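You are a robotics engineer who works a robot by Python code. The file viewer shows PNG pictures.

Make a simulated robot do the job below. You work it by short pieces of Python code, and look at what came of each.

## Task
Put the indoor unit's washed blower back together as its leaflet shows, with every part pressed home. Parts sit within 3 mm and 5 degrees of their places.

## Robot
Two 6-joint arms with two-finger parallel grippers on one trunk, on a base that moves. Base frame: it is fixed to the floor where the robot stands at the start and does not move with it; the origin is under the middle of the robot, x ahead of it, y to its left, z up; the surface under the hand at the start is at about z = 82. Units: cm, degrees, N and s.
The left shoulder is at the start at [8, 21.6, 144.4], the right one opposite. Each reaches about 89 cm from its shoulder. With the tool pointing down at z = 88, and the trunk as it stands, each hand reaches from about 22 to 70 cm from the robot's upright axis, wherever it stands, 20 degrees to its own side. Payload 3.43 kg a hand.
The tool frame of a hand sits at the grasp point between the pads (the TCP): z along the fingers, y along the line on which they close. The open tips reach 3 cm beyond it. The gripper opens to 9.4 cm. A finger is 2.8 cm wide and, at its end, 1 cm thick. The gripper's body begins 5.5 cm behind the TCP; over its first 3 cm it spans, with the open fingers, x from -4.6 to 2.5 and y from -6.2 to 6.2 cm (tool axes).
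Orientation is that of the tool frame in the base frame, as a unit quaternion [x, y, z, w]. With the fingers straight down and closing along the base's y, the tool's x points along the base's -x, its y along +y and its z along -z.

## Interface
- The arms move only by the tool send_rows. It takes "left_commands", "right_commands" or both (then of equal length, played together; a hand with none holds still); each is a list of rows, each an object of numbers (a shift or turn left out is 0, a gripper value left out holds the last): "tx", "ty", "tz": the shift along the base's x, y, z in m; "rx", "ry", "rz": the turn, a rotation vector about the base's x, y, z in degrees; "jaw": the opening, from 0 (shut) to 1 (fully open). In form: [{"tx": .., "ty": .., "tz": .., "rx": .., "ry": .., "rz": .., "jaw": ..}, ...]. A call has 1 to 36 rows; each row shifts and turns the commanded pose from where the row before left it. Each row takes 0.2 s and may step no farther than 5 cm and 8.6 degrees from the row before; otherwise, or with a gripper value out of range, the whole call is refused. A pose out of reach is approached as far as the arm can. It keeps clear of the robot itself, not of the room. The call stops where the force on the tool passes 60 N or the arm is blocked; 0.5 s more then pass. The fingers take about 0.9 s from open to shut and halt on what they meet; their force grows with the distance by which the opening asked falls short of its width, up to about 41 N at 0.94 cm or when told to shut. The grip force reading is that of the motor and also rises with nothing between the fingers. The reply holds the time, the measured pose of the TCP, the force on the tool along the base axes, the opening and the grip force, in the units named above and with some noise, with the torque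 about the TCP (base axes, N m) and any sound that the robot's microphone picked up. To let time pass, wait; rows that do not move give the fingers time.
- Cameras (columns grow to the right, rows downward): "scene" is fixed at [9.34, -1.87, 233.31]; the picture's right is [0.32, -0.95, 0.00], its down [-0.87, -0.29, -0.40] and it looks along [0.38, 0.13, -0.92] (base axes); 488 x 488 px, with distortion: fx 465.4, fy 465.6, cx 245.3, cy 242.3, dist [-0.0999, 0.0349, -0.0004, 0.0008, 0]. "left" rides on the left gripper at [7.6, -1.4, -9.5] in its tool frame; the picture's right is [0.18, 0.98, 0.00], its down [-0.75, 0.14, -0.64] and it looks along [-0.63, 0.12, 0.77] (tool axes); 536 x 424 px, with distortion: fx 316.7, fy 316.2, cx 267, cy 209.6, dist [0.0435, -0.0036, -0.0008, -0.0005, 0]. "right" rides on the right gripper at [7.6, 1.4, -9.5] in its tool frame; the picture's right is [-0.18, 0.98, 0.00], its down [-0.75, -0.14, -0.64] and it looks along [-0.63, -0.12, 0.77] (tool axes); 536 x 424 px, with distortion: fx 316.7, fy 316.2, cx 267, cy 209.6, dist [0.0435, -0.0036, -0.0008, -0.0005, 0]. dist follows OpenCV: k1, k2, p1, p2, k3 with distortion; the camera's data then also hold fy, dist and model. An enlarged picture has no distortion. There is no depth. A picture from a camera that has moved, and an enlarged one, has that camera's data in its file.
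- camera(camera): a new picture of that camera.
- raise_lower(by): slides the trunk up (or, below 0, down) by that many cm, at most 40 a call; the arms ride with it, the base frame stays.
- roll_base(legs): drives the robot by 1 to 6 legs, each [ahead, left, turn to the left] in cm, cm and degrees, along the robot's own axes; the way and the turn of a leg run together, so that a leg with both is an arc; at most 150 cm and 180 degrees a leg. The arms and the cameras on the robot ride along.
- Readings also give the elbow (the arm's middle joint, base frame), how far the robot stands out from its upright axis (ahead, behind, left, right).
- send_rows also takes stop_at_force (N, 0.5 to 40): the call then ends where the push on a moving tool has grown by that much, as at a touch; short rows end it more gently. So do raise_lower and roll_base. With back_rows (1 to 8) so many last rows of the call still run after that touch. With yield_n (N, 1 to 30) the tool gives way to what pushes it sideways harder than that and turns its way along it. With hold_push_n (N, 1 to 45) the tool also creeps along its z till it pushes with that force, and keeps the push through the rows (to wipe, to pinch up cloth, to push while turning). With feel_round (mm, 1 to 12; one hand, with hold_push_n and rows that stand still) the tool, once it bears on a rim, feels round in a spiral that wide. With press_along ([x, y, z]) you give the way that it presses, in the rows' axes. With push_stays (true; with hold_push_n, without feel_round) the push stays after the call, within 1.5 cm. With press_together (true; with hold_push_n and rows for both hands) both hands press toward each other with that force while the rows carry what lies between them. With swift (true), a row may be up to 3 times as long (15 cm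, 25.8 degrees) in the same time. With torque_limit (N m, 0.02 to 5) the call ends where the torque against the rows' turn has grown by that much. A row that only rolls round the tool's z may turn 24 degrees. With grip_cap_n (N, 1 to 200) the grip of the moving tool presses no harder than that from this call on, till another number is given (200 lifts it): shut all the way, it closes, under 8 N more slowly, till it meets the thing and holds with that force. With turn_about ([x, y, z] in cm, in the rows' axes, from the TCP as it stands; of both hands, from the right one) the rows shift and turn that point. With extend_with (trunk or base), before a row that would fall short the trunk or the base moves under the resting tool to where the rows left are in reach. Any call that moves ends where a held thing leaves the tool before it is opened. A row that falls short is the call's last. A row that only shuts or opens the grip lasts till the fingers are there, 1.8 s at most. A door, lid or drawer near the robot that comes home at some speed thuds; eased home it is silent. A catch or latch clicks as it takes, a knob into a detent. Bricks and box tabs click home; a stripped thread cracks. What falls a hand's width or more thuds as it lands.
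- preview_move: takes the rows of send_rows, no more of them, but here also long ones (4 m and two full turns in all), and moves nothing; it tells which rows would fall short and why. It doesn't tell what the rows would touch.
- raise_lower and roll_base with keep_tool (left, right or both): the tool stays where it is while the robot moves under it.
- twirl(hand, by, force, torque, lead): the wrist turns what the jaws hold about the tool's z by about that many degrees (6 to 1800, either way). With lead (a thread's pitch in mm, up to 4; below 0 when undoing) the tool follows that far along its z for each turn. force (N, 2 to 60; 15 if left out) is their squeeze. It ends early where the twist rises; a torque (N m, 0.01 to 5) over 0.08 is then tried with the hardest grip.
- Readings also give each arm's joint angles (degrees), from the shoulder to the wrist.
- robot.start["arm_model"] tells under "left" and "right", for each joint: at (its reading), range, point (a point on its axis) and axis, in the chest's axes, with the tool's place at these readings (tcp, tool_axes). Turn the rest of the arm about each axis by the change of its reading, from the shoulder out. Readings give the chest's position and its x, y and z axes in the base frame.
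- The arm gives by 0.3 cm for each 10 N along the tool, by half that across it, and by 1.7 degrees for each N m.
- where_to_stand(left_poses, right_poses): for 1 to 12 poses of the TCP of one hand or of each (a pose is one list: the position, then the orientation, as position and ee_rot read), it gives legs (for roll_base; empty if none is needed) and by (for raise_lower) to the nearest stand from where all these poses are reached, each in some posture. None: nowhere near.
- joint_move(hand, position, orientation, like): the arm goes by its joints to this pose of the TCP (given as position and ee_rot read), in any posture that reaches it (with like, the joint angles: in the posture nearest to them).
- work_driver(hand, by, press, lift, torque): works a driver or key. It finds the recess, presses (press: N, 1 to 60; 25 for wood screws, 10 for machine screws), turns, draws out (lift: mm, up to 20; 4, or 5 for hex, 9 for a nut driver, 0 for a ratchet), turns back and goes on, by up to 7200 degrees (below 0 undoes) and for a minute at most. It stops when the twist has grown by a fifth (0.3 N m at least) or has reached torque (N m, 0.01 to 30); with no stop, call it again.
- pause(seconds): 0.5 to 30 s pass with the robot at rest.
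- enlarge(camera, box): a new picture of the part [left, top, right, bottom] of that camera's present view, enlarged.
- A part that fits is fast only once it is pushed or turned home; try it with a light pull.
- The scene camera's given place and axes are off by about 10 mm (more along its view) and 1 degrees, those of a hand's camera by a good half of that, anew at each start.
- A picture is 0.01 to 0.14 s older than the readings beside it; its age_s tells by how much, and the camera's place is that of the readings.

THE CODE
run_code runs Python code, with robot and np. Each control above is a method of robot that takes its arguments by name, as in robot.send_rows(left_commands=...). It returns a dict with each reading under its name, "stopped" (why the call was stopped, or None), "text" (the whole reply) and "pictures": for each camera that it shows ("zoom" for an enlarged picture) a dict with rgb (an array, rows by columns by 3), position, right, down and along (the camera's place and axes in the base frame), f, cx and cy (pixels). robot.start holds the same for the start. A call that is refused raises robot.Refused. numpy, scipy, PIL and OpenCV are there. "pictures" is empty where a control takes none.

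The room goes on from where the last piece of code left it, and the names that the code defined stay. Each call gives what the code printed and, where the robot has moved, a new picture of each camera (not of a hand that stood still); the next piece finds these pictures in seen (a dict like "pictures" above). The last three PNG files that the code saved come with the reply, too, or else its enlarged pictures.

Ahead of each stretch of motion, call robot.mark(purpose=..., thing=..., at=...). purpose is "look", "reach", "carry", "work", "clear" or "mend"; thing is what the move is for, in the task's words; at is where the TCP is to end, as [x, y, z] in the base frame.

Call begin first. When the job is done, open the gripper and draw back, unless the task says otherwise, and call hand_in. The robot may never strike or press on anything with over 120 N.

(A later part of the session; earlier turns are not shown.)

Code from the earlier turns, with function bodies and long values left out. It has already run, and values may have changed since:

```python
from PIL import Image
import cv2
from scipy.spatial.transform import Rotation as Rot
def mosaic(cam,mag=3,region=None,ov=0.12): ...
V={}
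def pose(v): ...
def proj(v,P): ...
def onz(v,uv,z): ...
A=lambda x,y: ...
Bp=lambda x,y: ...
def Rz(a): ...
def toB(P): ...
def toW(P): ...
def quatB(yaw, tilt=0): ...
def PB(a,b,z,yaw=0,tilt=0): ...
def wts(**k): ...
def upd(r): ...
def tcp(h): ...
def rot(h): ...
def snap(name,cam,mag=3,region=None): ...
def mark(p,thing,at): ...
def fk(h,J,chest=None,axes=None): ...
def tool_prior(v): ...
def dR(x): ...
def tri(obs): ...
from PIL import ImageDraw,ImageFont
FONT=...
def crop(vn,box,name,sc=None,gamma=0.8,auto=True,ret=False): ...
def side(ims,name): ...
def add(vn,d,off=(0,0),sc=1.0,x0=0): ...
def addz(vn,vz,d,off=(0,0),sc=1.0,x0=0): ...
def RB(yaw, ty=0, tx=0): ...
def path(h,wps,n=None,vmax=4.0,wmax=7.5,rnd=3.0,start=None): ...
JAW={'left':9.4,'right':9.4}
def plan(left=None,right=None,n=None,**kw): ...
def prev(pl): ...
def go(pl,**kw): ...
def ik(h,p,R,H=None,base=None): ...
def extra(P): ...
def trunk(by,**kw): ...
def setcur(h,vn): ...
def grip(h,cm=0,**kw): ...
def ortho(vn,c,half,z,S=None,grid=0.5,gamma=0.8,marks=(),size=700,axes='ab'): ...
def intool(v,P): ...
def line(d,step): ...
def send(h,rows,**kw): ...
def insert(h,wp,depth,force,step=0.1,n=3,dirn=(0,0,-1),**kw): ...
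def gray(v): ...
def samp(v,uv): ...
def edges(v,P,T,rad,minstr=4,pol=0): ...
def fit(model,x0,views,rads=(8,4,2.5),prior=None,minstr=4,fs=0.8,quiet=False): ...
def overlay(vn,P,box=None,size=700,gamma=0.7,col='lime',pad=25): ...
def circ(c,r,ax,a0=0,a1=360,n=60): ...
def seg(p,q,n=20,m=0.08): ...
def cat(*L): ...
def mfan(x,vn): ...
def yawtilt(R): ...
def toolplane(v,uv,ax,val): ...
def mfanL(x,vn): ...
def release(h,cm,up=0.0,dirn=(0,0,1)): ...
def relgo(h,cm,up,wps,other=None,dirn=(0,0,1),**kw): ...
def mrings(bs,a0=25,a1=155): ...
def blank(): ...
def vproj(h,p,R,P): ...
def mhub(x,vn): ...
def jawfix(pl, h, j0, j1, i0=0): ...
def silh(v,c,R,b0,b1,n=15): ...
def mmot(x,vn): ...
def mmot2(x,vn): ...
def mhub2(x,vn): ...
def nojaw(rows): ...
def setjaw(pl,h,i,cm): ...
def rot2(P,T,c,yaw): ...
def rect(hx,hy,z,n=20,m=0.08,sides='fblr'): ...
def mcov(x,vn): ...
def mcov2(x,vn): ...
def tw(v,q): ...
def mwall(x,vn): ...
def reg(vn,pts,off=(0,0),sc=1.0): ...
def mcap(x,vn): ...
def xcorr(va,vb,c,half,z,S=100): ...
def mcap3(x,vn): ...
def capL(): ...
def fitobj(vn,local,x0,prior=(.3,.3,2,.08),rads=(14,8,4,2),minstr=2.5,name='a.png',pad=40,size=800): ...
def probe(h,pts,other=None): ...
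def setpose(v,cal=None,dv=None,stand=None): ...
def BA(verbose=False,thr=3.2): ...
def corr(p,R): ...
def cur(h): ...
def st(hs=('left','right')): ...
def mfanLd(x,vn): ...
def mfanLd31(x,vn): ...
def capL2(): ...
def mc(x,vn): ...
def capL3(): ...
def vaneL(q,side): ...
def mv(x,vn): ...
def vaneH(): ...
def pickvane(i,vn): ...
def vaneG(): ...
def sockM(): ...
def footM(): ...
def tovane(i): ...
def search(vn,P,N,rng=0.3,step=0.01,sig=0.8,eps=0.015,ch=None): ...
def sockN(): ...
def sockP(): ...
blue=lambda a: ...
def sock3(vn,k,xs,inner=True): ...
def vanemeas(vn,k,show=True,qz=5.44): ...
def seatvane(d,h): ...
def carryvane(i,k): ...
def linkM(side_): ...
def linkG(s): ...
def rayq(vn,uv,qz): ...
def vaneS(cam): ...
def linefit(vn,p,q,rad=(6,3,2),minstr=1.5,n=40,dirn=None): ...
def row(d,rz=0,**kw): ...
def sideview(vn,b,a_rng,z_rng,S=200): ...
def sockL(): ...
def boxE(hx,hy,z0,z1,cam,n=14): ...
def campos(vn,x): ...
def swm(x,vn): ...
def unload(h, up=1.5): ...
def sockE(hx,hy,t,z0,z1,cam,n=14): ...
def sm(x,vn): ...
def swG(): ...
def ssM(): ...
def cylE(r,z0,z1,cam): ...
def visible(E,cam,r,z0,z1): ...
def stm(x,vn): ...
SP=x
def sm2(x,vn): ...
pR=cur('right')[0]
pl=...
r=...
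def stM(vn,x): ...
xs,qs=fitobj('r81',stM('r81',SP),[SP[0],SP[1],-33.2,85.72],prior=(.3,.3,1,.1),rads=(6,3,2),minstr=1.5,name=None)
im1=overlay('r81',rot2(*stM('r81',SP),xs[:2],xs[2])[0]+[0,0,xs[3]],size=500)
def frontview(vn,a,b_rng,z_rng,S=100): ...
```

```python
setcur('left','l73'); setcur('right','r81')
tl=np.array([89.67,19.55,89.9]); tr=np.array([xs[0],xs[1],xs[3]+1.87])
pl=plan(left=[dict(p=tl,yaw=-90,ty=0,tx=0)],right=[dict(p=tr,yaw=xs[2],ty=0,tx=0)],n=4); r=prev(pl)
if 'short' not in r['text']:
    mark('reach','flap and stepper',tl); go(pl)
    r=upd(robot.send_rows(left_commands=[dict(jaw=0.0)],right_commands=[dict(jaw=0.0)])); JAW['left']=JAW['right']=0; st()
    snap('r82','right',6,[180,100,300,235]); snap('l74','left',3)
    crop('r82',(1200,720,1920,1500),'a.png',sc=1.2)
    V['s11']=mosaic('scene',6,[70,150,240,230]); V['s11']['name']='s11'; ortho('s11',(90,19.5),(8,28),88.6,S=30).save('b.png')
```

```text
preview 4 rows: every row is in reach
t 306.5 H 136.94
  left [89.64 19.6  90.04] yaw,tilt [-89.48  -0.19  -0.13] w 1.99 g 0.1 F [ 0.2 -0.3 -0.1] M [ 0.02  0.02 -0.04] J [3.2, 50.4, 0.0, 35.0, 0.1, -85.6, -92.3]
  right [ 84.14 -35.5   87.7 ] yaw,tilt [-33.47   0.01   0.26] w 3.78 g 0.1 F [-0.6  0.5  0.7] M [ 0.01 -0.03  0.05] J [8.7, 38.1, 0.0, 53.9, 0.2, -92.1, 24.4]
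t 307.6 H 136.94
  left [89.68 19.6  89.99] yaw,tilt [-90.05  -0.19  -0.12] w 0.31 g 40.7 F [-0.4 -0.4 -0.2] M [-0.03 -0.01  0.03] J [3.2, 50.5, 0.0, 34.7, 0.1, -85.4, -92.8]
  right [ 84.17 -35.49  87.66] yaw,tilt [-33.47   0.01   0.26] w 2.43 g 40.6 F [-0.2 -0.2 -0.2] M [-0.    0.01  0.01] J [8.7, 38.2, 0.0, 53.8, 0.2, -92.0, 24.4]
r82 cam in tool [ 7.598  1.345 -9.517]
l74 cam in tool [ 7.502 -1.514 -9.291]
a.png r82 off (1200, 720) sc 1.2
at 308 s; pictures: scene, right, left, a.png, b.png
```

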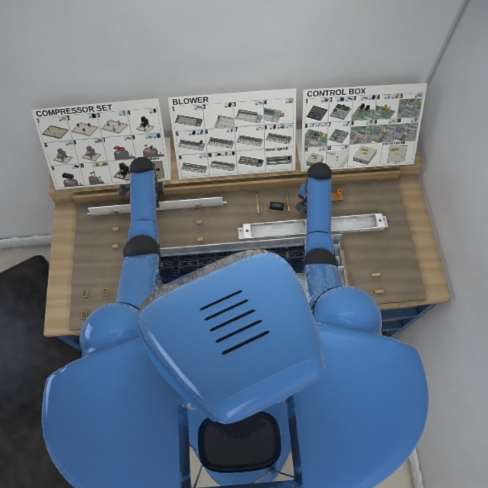

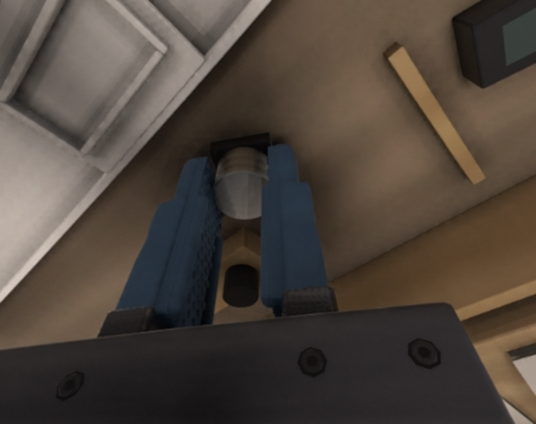

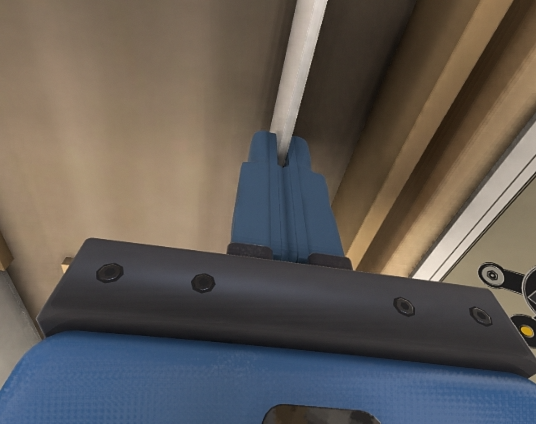

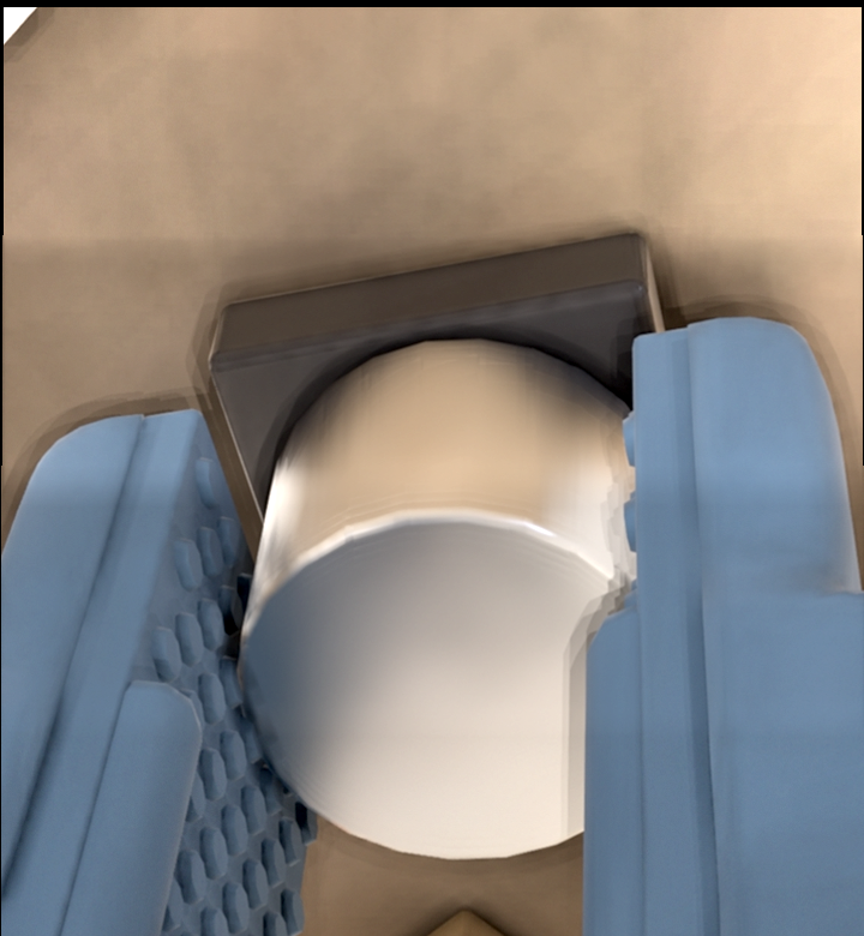

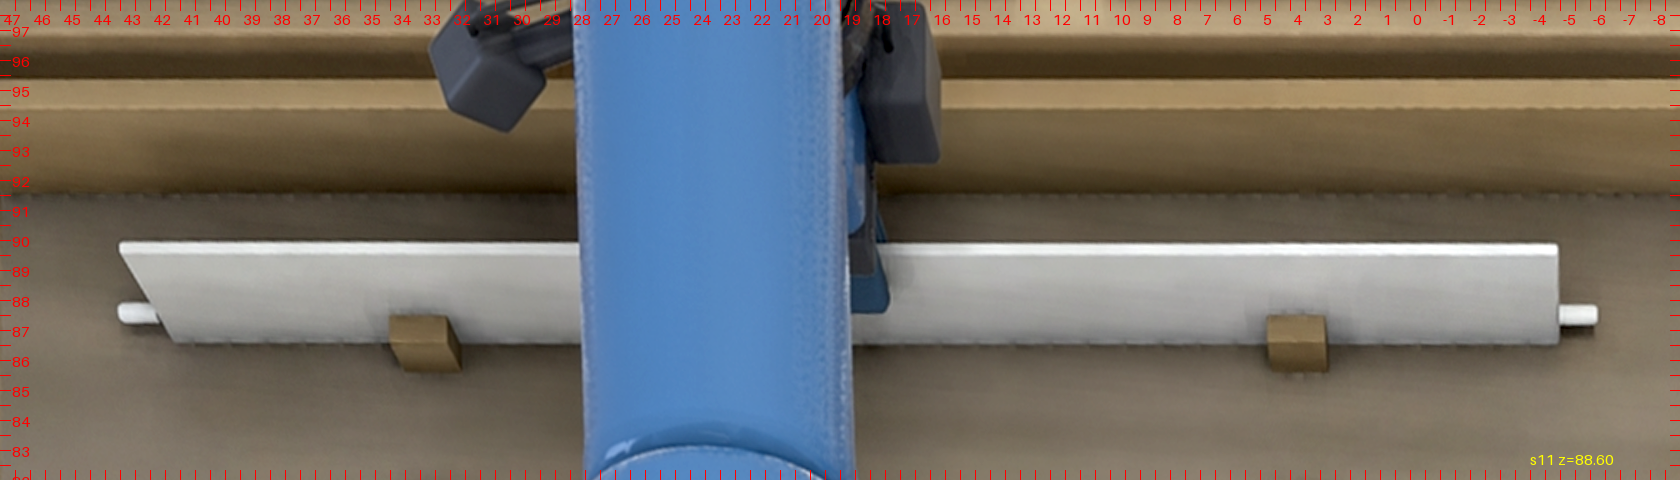

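```python
def stG():
    h=1.38
    return cat(seg([-h,-h,-2.62],[-h,h,-2.62],24),seg([-h+.1,h,-2.62],[-h+.6,h,-2.62],8),seg([-h+.1,-h,-2.04],[-h+1.0,-h,-2.04],12),circ([0,0,0],1.295,'z',-60,40,n=24))
xs,qs=fitobj('r82',stG(),[84.25,-35.5,-33.4,85.75],prior=(.3,.3,1,.1),rads=(6,3,2),minstr=1.5,name='b.png',size=500,pad=40)
STQ=qs+[0,0,2.62]; STYAW=xs[2]-yawtilt(Rot.from_matrix(V['r82']['TR']))[0]; print(STQ,STYAW)
mark('carry','flap and stepper',cur('left')[0]+[0,0,12.5]); r=trunk(12.5)
pR=cur('right')[0]; tg=np.array([51.02+STQ[0],-35.06-STQ[1],84.0+0.5+STQ[2]])
pl=plan(right=[dict(p=[56,-35.3,99.6],r=4,yaw=-3),dict(p=[tg[0],tg[1],96.5],r=3,yaw=-STYAW),dict(p=tg,ty=0,tx=0)],vmax=4.0)
pl['right'][0].append({}); r=prev(pl)
if 'short' not in r['text']:
    mark('carry','stepper',tg-[0,0,1.1]); go(pl)
    snap('r83','right',6,[180,90,300,235]); ortho('r83',(50.7,-35.06),(2.2,2.4),84.0,S=200).save('a.png')
```

```text
fit [ 84.183 -35.506 -32.833  85.904] n {'r82': 64} med 0.17
 in tool [-0.017  0.007  1.763] tool [ 84.165 -35.508  87.667] [-33.417   0.025   0.179]
[-0.017  0.007  4.383] 0.5843245654609532
t 309.8 H 149.1
  left [ 89.73  19.58 102.44] yaw,tilt [-90.05  -0.19  -0.12] w 0.31 g 41.2 F [-0.8  0.  -1.7] M [-0.02 -0.06 -0.01] J [3.2, 50.2, 0.0, 36.0, 0.1, -86.3, -92.8]
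  right [ 84.27 -35.5   99.96] yaw,tilt [-33.47   0.01   0.26] w 2.43 g 40.4 F [-0.2 -0.   0.8] M [0.02 0.01 0.  ] J [8.6, 38.2, 0.0, 54.2, 0.2, -92.5, 24.4]
preview 16 rows: every row is in reach
t 313.0 H 149.1
  right [ 50.83 -35.09  89.07] yaw,tilt [-0.64  0.09 -0.14] w 2.43 g 41.1 F [-0.1 -0.4 -0.3] M [-0.02  0.02 -0.04] J [19.8, -17.0, 0.0, 106.8, 0.0, -89.6, -19.6]
r83 cam in tool [ 7.498  1.445 -9.455]
at 313 s; pictures: scene, right, left, b.png, a.png
```

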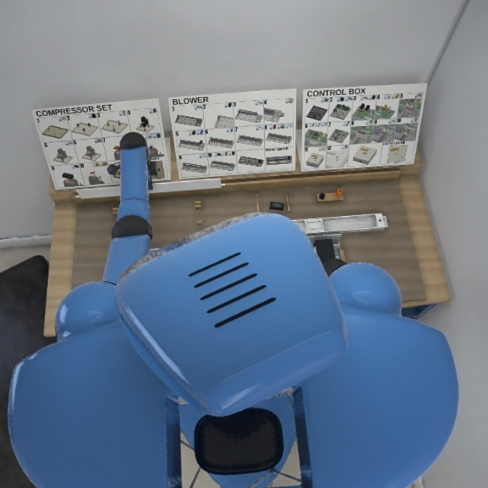

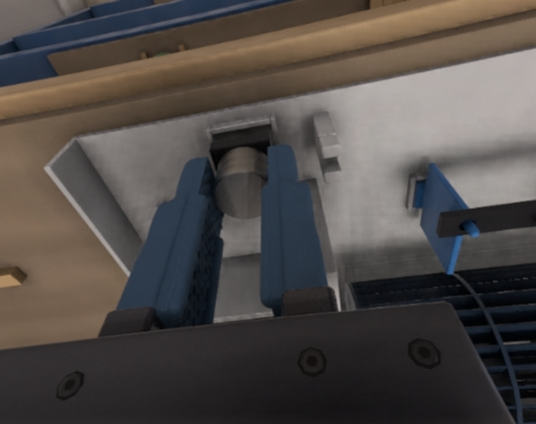

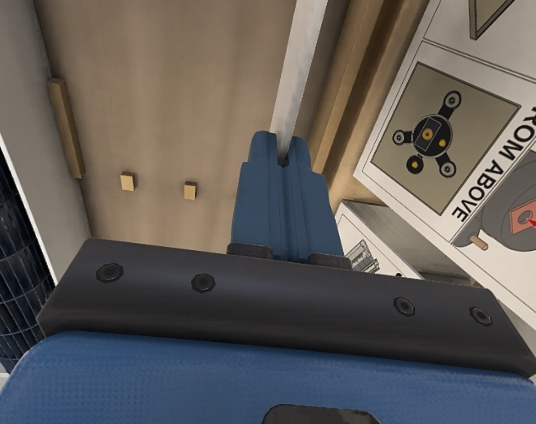

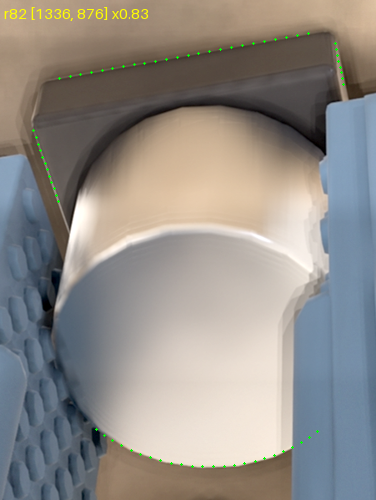

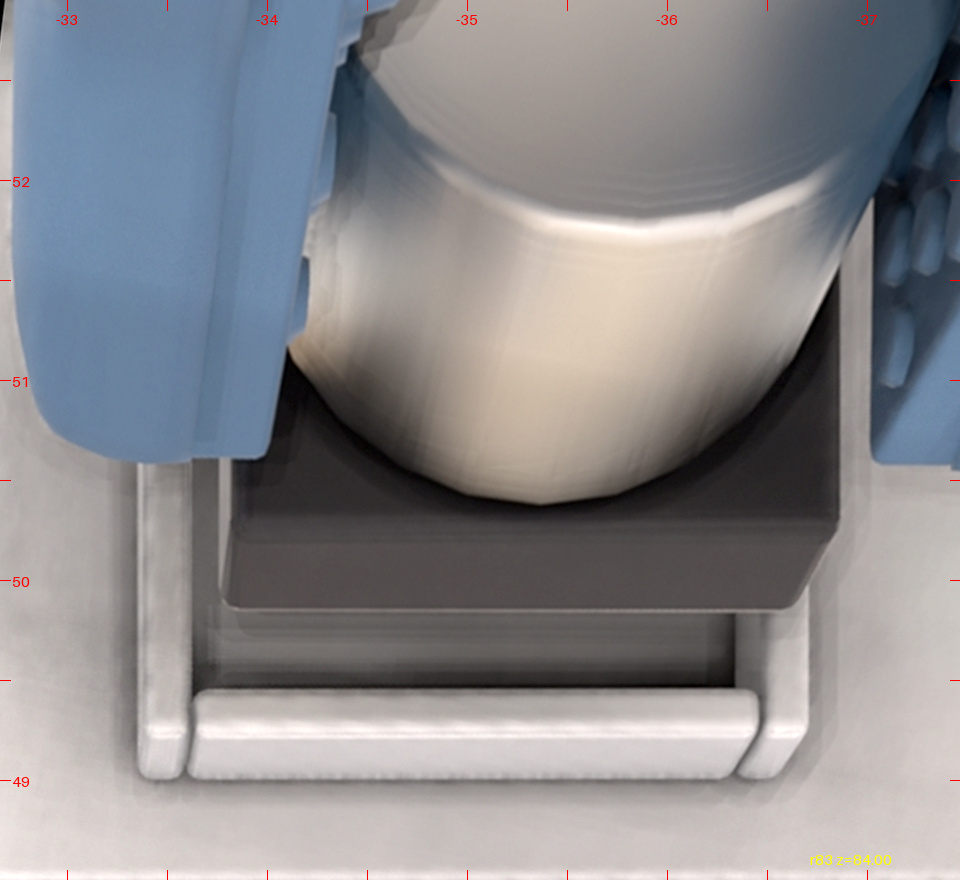

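```python
def stsM():
    return cat(seg([-1.45,-1.3,-0.05],[-1.45,1.3,-0.05],24),seg([-1.55,1.7,-0.05],[-0.4,1.7,-0.05],16),seg([-1.55,-1.7,-0.05],[-1.05,-1.7,-0.05],14),seg([-1.35,1.43,-0.05],[-0.4,1.43,-0.05],10))
x,q=fitobj('r83',stsM(),[50.92,-35.03,0,83.9],prior=(.3,.3,.3,.3),rads=(4,3,2),minstr=1.5,name='a.png',size=600)
c=tw(V['r83'],STQ-[0,0,2.62])
xs,qs=fitobj('r83',stG(),[c[0],c[1],0,c[2]],prior=(.3,.3,1,.1),rads=(5,3,2),minstr=1.5,name='b.png',size=600,pad=40)
e=q-qs-[0,0,2.62]; print('socket - base',e,'yaw',x[2]-xs[2])
```

```text
fit [ 50.994 -35.06    0.027  83.861] n {'r83': 64} med 0.05
 in tool [-0.119  0.04   5.205] tool [ 50.858 -35.088  89.066] [-0.666  0.191 -0.107]
fit [ 50.919 -35.102  -0.039  87.262] n {'r83': 62} med 0.07
 in tool [-0.055 -0.01   1.804] tool [ 50.858 -35.088  89.066] [-0.666  0.191 -0.107]
socket - base [-0.063  0.05   0.781] yaw 0.06612367906853009
at 313 s; pictures: a.png, b.png
```

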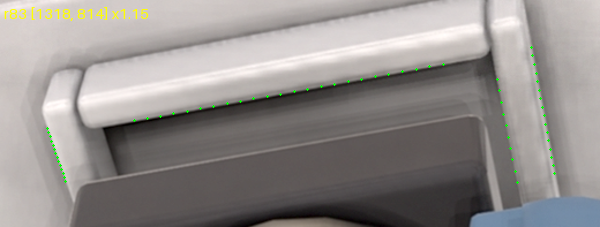

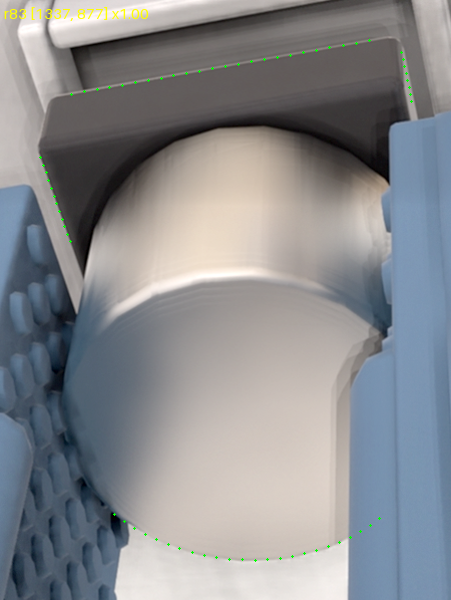

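```python
mark('work','stepper',[50.95,-35.05,87.8])
r=send('right',[row([0.02,0.02,-0.25]),row([0.01,0.015,-0.2])])
snap('r84','right',6,[180,90,300,235])
x,q=fitobj('r84',stsM(),[50.99,-35.06,0,83.9],prior=(.3,.3,.3,.3),rads=(7,4,3,2),minstr=1.5,name='a.png',size=600)
e=q-qs-[0,0,2.62]; print('socket - base',e)
if np.abs(e[:2]).max()<0.13 and 0.1<e[2]<0.6:
    r=send('right',[row([-e[0]*.8,e[1]*.8,-0.1])]+line([0,0,-1.8],0.15)+[{},{}],stop_at_force=17)
    snap('r85','right',6,[180,90,300,235]); crop('r85',(1200,720,1920,1300),'b.png',sc=1.1)
```

```text
t 313.7 H 149.1
  right [ 51.08 -35.04  88.65] yaw,tilt [-0.64  0.09 -0.14] w 2.43 g 40.9 F [ 0.3 -0.6 -1. ] M [ 0.03  0.02 -0.03] J [19.8, -16.8, 0.0, 105.9, 0.0, -88.8, -19.5]
r84 cam in tool [ 7.625  1.304 -9.385]
fit [ 50.9   -35.026   0.037  84.023] n {'r84': 63} med 0.1
 in tool [0.193 0.045 4.609] tool [ 51.076 -35.063  88.632] [-0.688  0.2   -0.133]
socket - base [0.248 0.056 0.185]
at 314 s; pictures: scene, right, a.png
```

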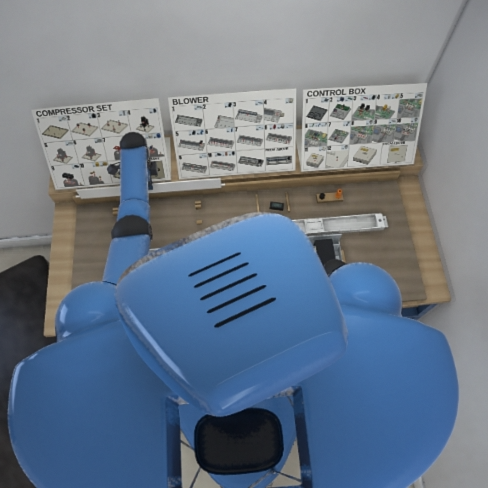

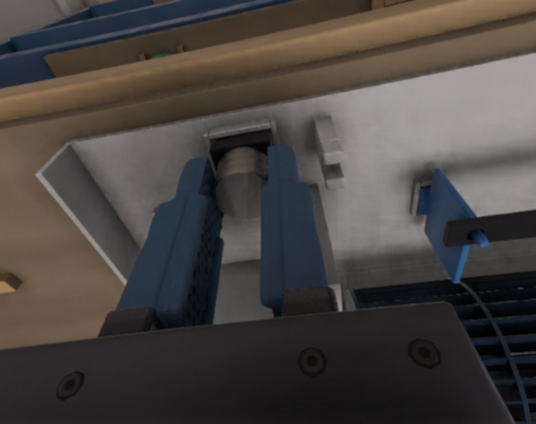

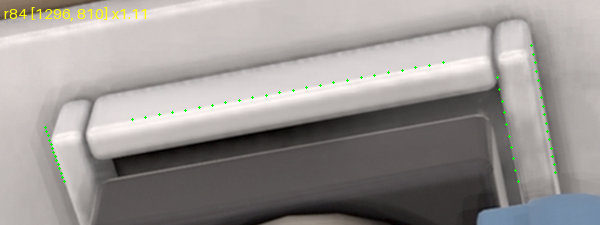

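```python
x,q=fitobj('r84',stsM(),[51.13,-35.03,0,84.0],prior=(.3,.3,.3,.3),rads=(3,2,2),minstr=1.5,name='a.png',size=600)
e=q-qs-[0,0,2.62]; print('socket - base',e)
side([ortho(vn,(50.2,-35.06),(1.4,2.2),z,S=200) for vn,z in (('r83',83.86),('r84',x[3]))],'b.png')
```

```text
fit [ 51.149 -35.026   0.04   84.029] n {'r84': 62} med 0.07
 in tool [-0.056  0.049  4.603] tool [ 51.076 -35.063  88.632] [-0.688  0.2   -0.133]
socket - base [-0.     0.059  0.179]
at 314 s; pictures: a.png, b.png
```

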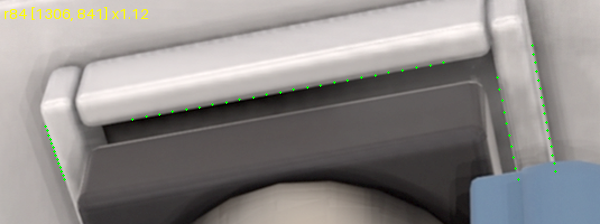

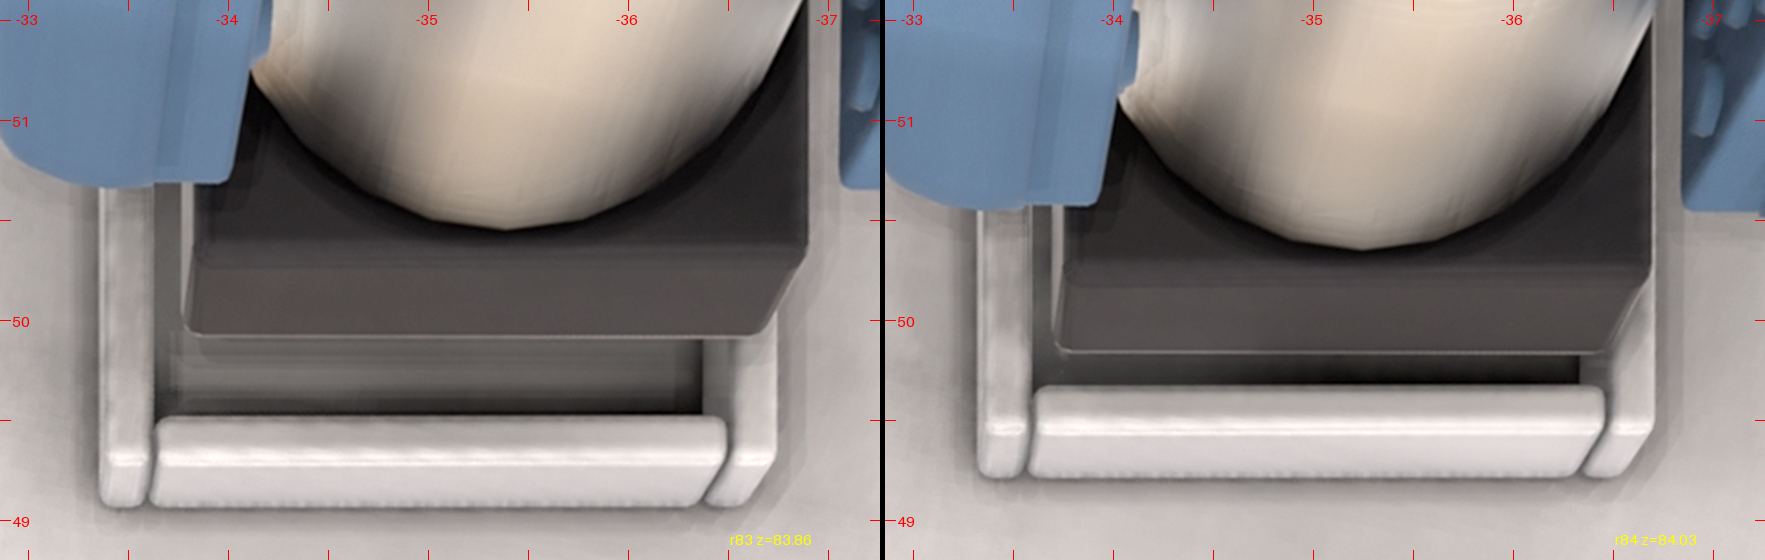

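```python
r=send('right',[row([0,0.055,-0.03])]+line([0,0,-1.8],0.15)+[{},{}],stop_at_force=17)
snap('r85','right',6,[180,90,300,235]); crop('r85',(1200,720,1920,1300),'b.png',sc=1.1)
```

```text
t 316.2 H 149.09
  right [ 50.85 -35.06  88.15] yaw,tilt [-0.75 -0.16 -0.2 ] w 2.43 g 40.9 F [-1.8 -1.4  1.4] M [ 0.05  0.09 -0.01] J [19.6, -16.7, 0.0, 104.8, -0.1, -88.1, -19.4]
  >> heard: snap
  >> stopped in row 10 (right hand): the force on the tool changed by as much as was asked; the commanded pose now lies on the row's line, as far along as the tool got
r85 cam in tool [ 7.595  1.498 -9.334]
b.png r85 off (1200, 720) sc 1.1
at 316 s; pictures: scene, right, b.png
```

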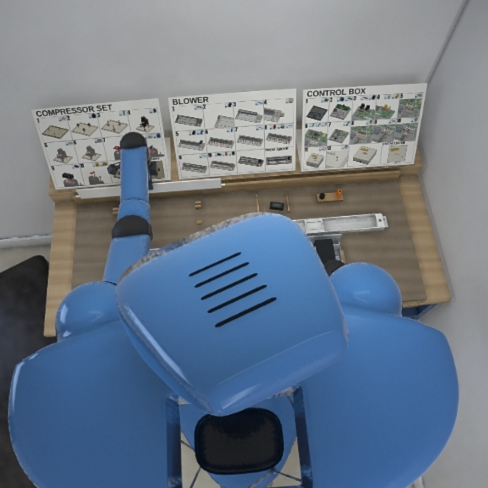

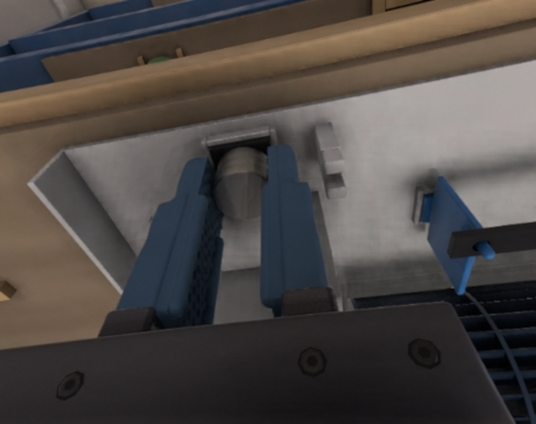

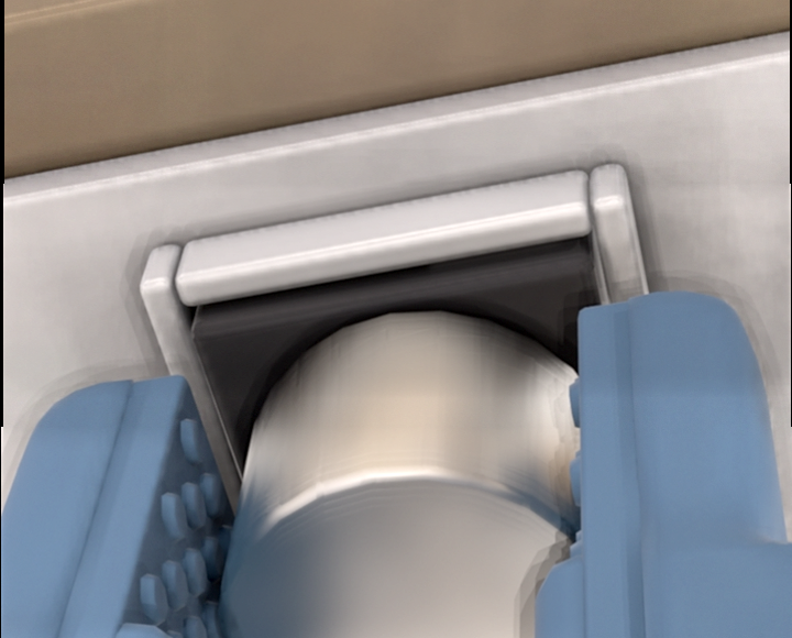

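```python
mark('clear','stepper',[54.3,-42,93.5]); r=grip('right',3.3)
pR=cur('right')[0]; tl=np.array([50.66,-6.42,93.95])
pl=plan(left=[dict(p=[70,-4,101.8],r=6),dict(p=[tl[0],tl[1],101.3],r=4.5),dict(p=tl,yaw=-90,ty=0,tx=0)],vmax=4.0)
n=len(pl['left'][0])
pr=plan(right=[dict(p=[pR[0],pR[1],92.5],r=2.5),dict(p=[53.8,-41.0,93.0],yaw=0,ty=0,tx=0)],n=7)
pl['right']=(pr['right'][0]+[{} for _ in range(n-7)],pr['right'][1])
for h in pl: pl[h][0].append({})
r=prev(pl)
if 'short' not in r['text']:
    mark('carry','flap',tl-[0,0,2.8]); go(pl)
    snap('l75','left',3); snap('r86','right',6,[370,0,536,130])
    crop('r86',(2300,120,3340,950),'a.png',sc=1.3); crop('l75',(60,60,1660,900),'b.png',sc=1)
```

```text
t 317.1 H 149.1
  right [ 50.94 -34.95  88.15] yaw,tilt [-0.75 -0.02 -0.11] w 3.33 g 0.2 F [-0.9 -0.2  0.2] M [ 0.   -0.01  0.02] J [19.6, -16.6, 0.0, 104.6, -0.1, -88.0, -19.4]
preview 20 rows: every row is in reach
t 321.6 H 149.1
  left [50.72 -6.54 93.81] yaw,tilt [-90.05  -0.19  -0.12] w 0.31 g 41.2 F [-0.4  0.2 -0.8] M [0.01 0.02 0.  ] J [-45.0, -5.1, 0.0, 104.7, 0.2, -99.7, -44.5]
  right [ 53.88 -41.    92.96] yaw,tilt [-0.28 -0.02 -0.11] w 3.33 g 0.1 F [-0.8  0.2 -0.2] M [-0.03  0.01 -0.02] J [28.4, -9.2, 0.0, 107.1, -0.1, -97.9, -28.7]
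l75 cam in tool [ 7.592 -1.375 -9.492]
r86 cam in tool [ 7.726  1.397 -9.38 ]
a.png r86 off (2300, 120) sc 1.3
b.png l75 off (60, 60) sc 1
at 322 s; pictures: scene, right, left, a.png, b.png
```

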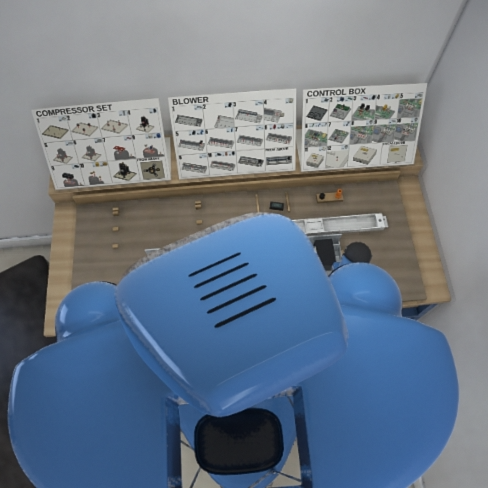

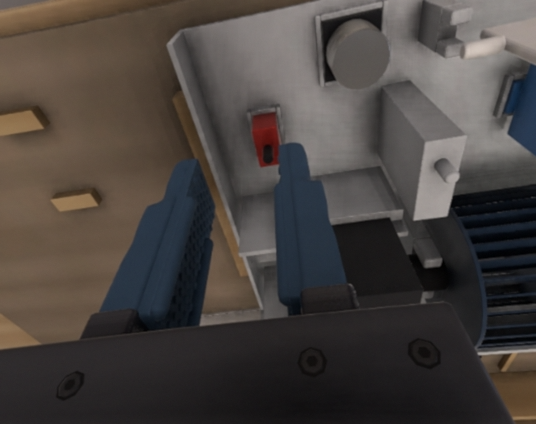

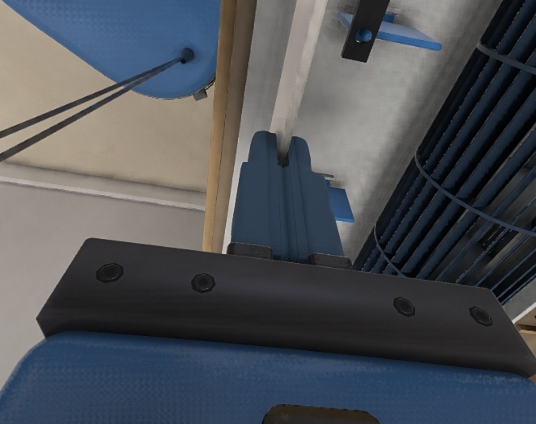

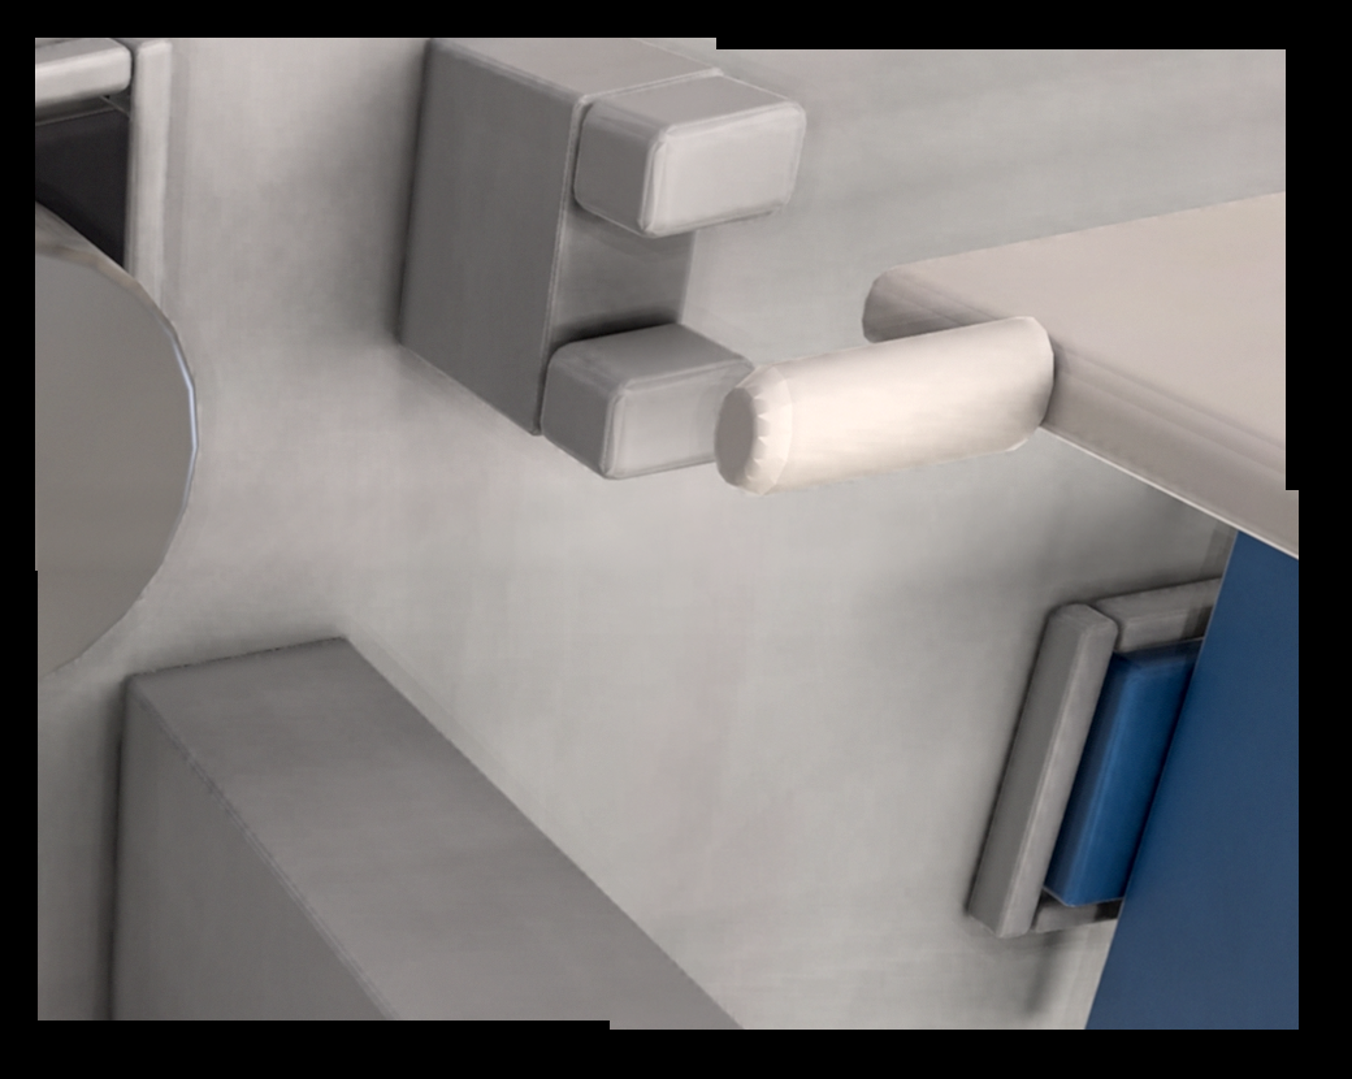

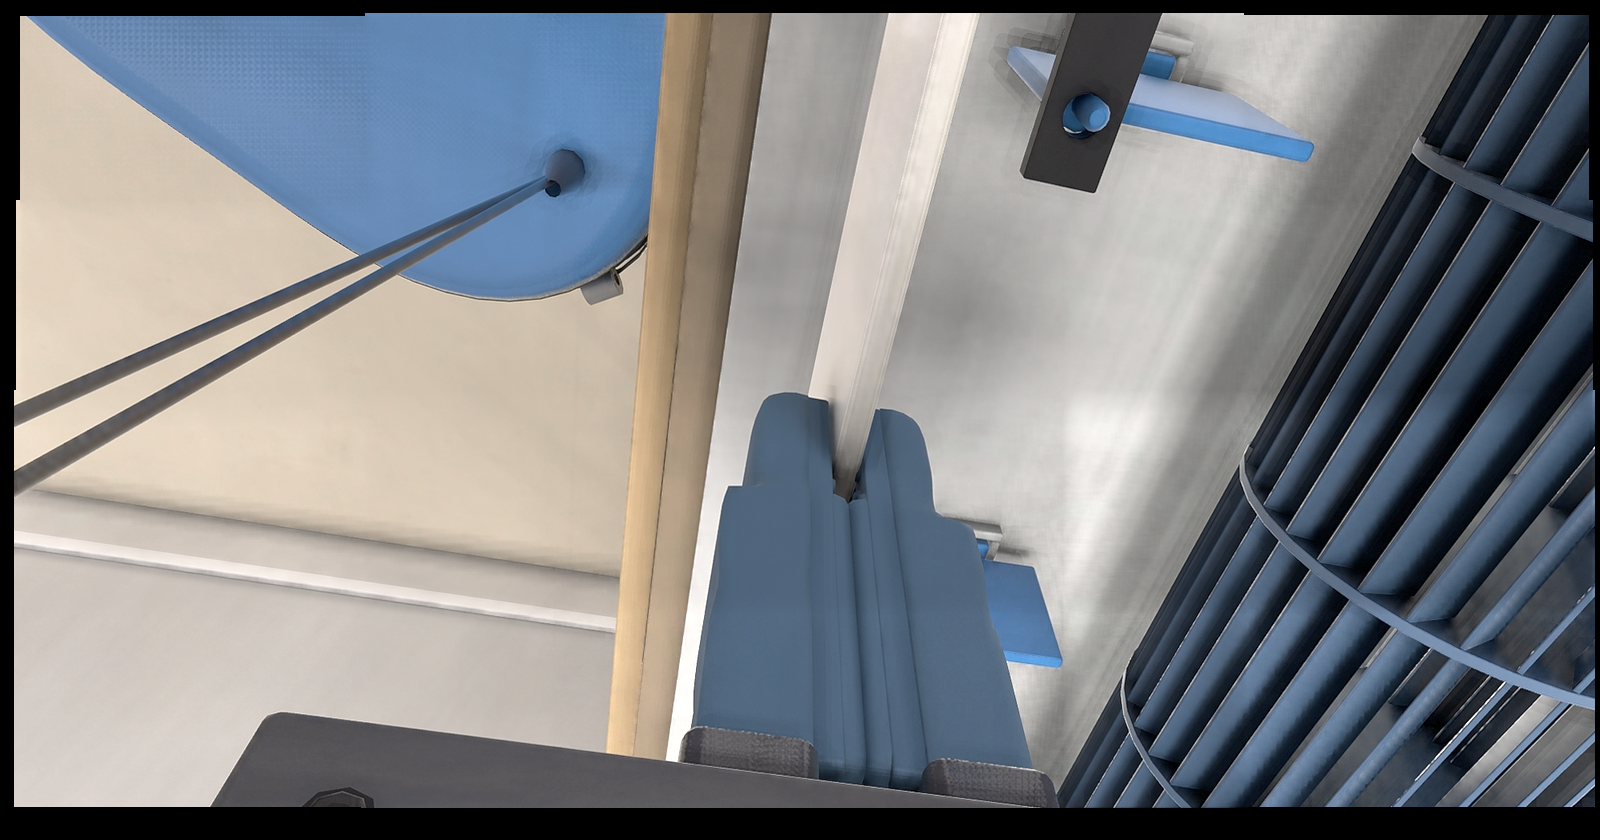

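```python
def flapL(vn):
    v=V[vn]; setpose(v); T=toB(v['Tp']); zt=T[2]-1.4
    fe=linefit(vn,[48.76,-1.0,83.3],[48.76,-17,83.3],rad=(8,4,2))
    e1=linefit(vn,[T[0]+0.2,T[1]+6.0,zt-.05],[T[0]+0.2,T[1]+1.0,zt-.05],rad=(4,2,2),minstr=0.7)
    e2=linefit(vn,[T[0]-0.2,T[1]+5.6,zt-5.45],[T[0]-0.2,T[1]+0.2,zt-5.45],rad=(4,2,2),minstr=0.7)
    print('T',T,'\nfront',fe,'\ntop rear',e1,'\nbottom front',e2); return fe,e1,e2
flapL('l75')
snap('r86b','right',3,[150,0,536,130])
print(linefit('r86b',[48.72,-42,83.3],[48.72,-36,83.3]),linefit('r78b',[48.72,-39,83.3],[48.72,-36.5,83.3]))
side([ortho('r86',(50.7,-31.0),(1.5,1.6),z,S=200) for z in (86.55,88.42)],'a.png')
```

```text
T [50.729 -6.541 93.811] 
front (array([48.739, -1.   , 83.3  ]), array([ 48.763, -17.   ,  83.3  ]), np.float64(-89.91411319320042)) 
top rear (array([50.941, -0.541, 92.361]), array([50.936, -5.541, 92.361]), np.float64(-90.05801527969099)) 
bottom front (array([50.515, -0.941, 86.961]), array([50.508, -6.341, 86.961]), np.float64(-90.07065305169672))
r86b cam in tool [ 7.726  1.397 -9.38 ]
(array([ 48.768, -42.   ,  83.3  ]), array([ 48.768, -36.   ,  83.3  ]), np.float64(89.9934228089181)) (array([ 48.809, -39.   ,  83.3  ]), array([ 48.809, -36.5  ,  83.3  ]), np.float64(90.01453855319673))
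at 322 s; pictures: a.png
```

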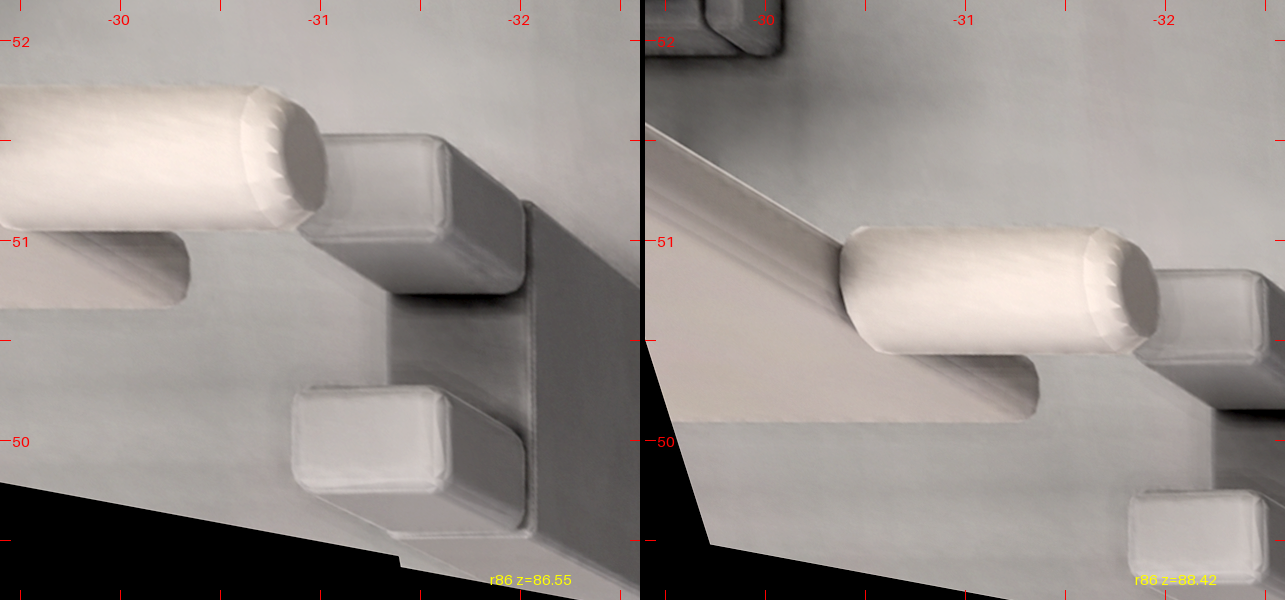

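```python
mark('work','flap',[50.63,-6.5,91.1])
r=send('left',[row([-0.05,0.01,-0.5]),row([-0.04,0.01,-0.5]),row([-0.01,0,-0.25]),{}])
snap('l76','left',3); snap('r87','right',6,[370,0,536,130]); flapL('l76')
zp=toB(V['l76']['Tp'])[2]-5.4
side([ortho('r87',(50.7,-31.0),(1.5,1.6),z,S=200) for z in (86.55,zp)],'a.png')
```

```text
t 322.7 H 149.1
  left [50.64 -6.51 92.54] yaw,tilt [-90.05  -0.19  -0.12] w 0.31 g 40.9 F [-0.1 -0.4 -0.4] M [ 0.01  0.03 -0.01] J [-45.1, -5.4, 0.0, 102.8, 0.2, -97.6, -44.5]
l76 cam in tool [ 7.664 -1.463 -9.522]
r87 cam in tool [ 7.731  1.41  -9.38 ]
T [50.625 -6.494 92.543] 
front (array([48.793, -1.   , 83.3  ]), array([ 48.805, -17.   ,  83.3  ]), np.float64(-89.95635684877362)) 
top rear (array([50.848, -0.494, 91.093]), array([50.834, -5.494, 91.093]), np.float64(-90.15105696643936)) 
bottom front (array([50.421, -0.894, 85.693]), array([50.408, -6.294, 85.693]), np.float64(-90.13751784510826))
at 323 s; pictures: scene, left, a.png
```

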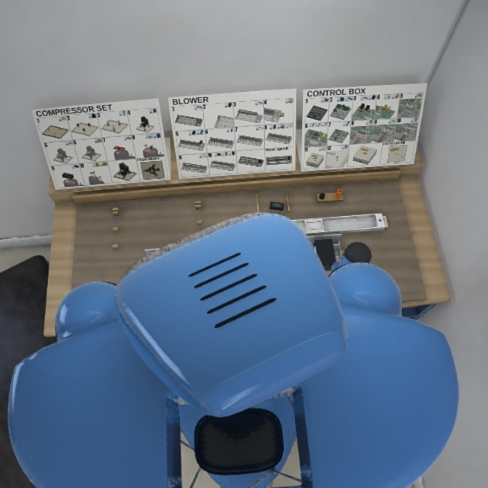

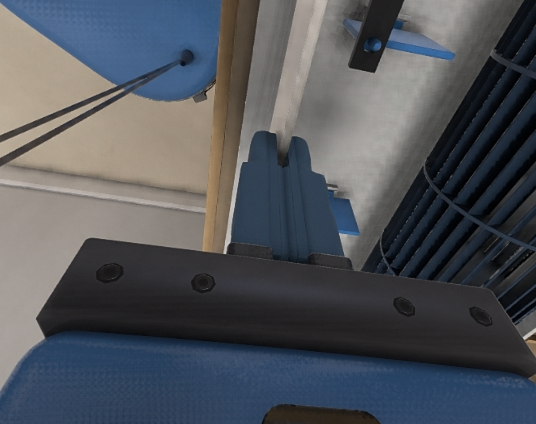

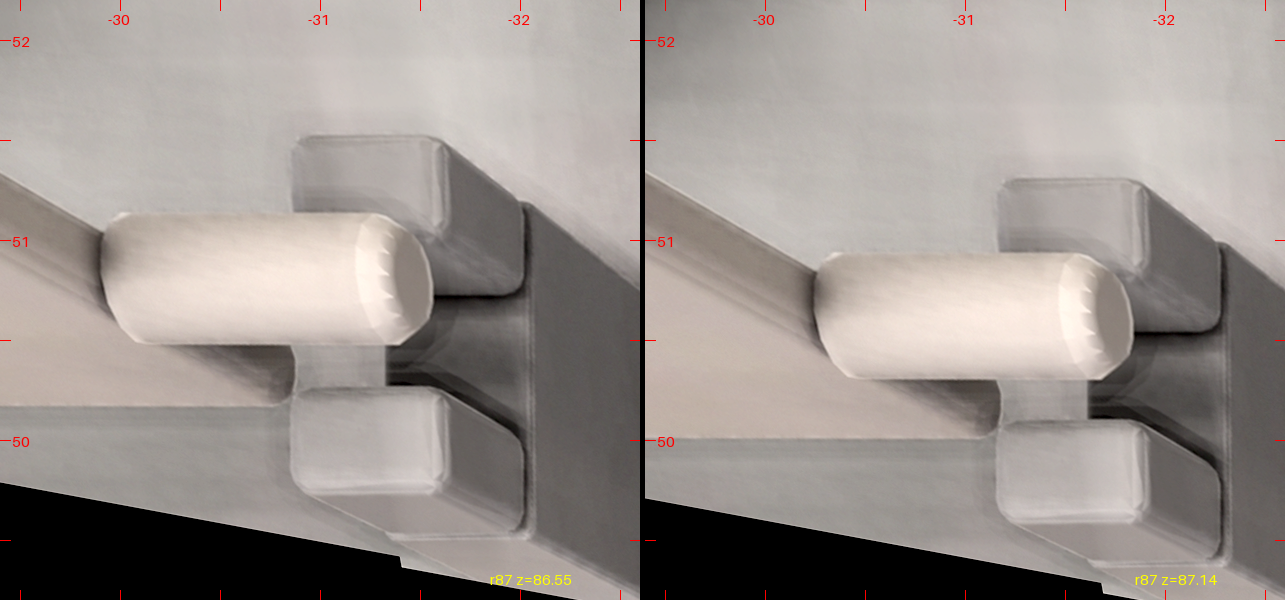

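```python
r=send('left',[row([0.02,-0.03,-0.2])]+[{} for _ in range(11)],hold_push_n=20,yield_n=1.5)
snap('l77','left',3); snap('r88','right',6,[370,0,536,130]); flapL('l77')
side([ortho('r88',(50.7,-31.0),(1.5,1.6),z,S=200) for z in (86.55,85.85)],'a.png')
```

```text
t 325.3 H 149.13
  left [50.68 -6.39 91.34] yaw,tilt [-90.05  -0.1   -0.06] w 0.31 g 41.6 F [-1.2  1.4 16.2] M [0.22 0.04 0.03] J [-45.1, -5.3, 0.0, 100.3, 0.2, -95.0, -44.4]
  >> heard: snap
l77 cam in tool [ 7.472 -1.604 -9.415]
r88 cam in tool [ 7.674  1.324 -9.541]
T [50.644 -6.415 91.326] 
front (array([48.812, -1.   , 83.3  ]), array([ 48.826, -17.   ,  83.3  ]), np.float64(-89.9522440278191)) 
top rear (array([50.85 , -0.415, 89.876]), array([50.85 , -5.415, 89.876]), np.float64(-90.00498686799675)) 
bottom front (array([50.438, -0.815, 84.476]), array([50.44 , -6.215, 84.476]), np.float64(-89.98518209657365))
at 325 s; pictures: scene, left, a.png
```

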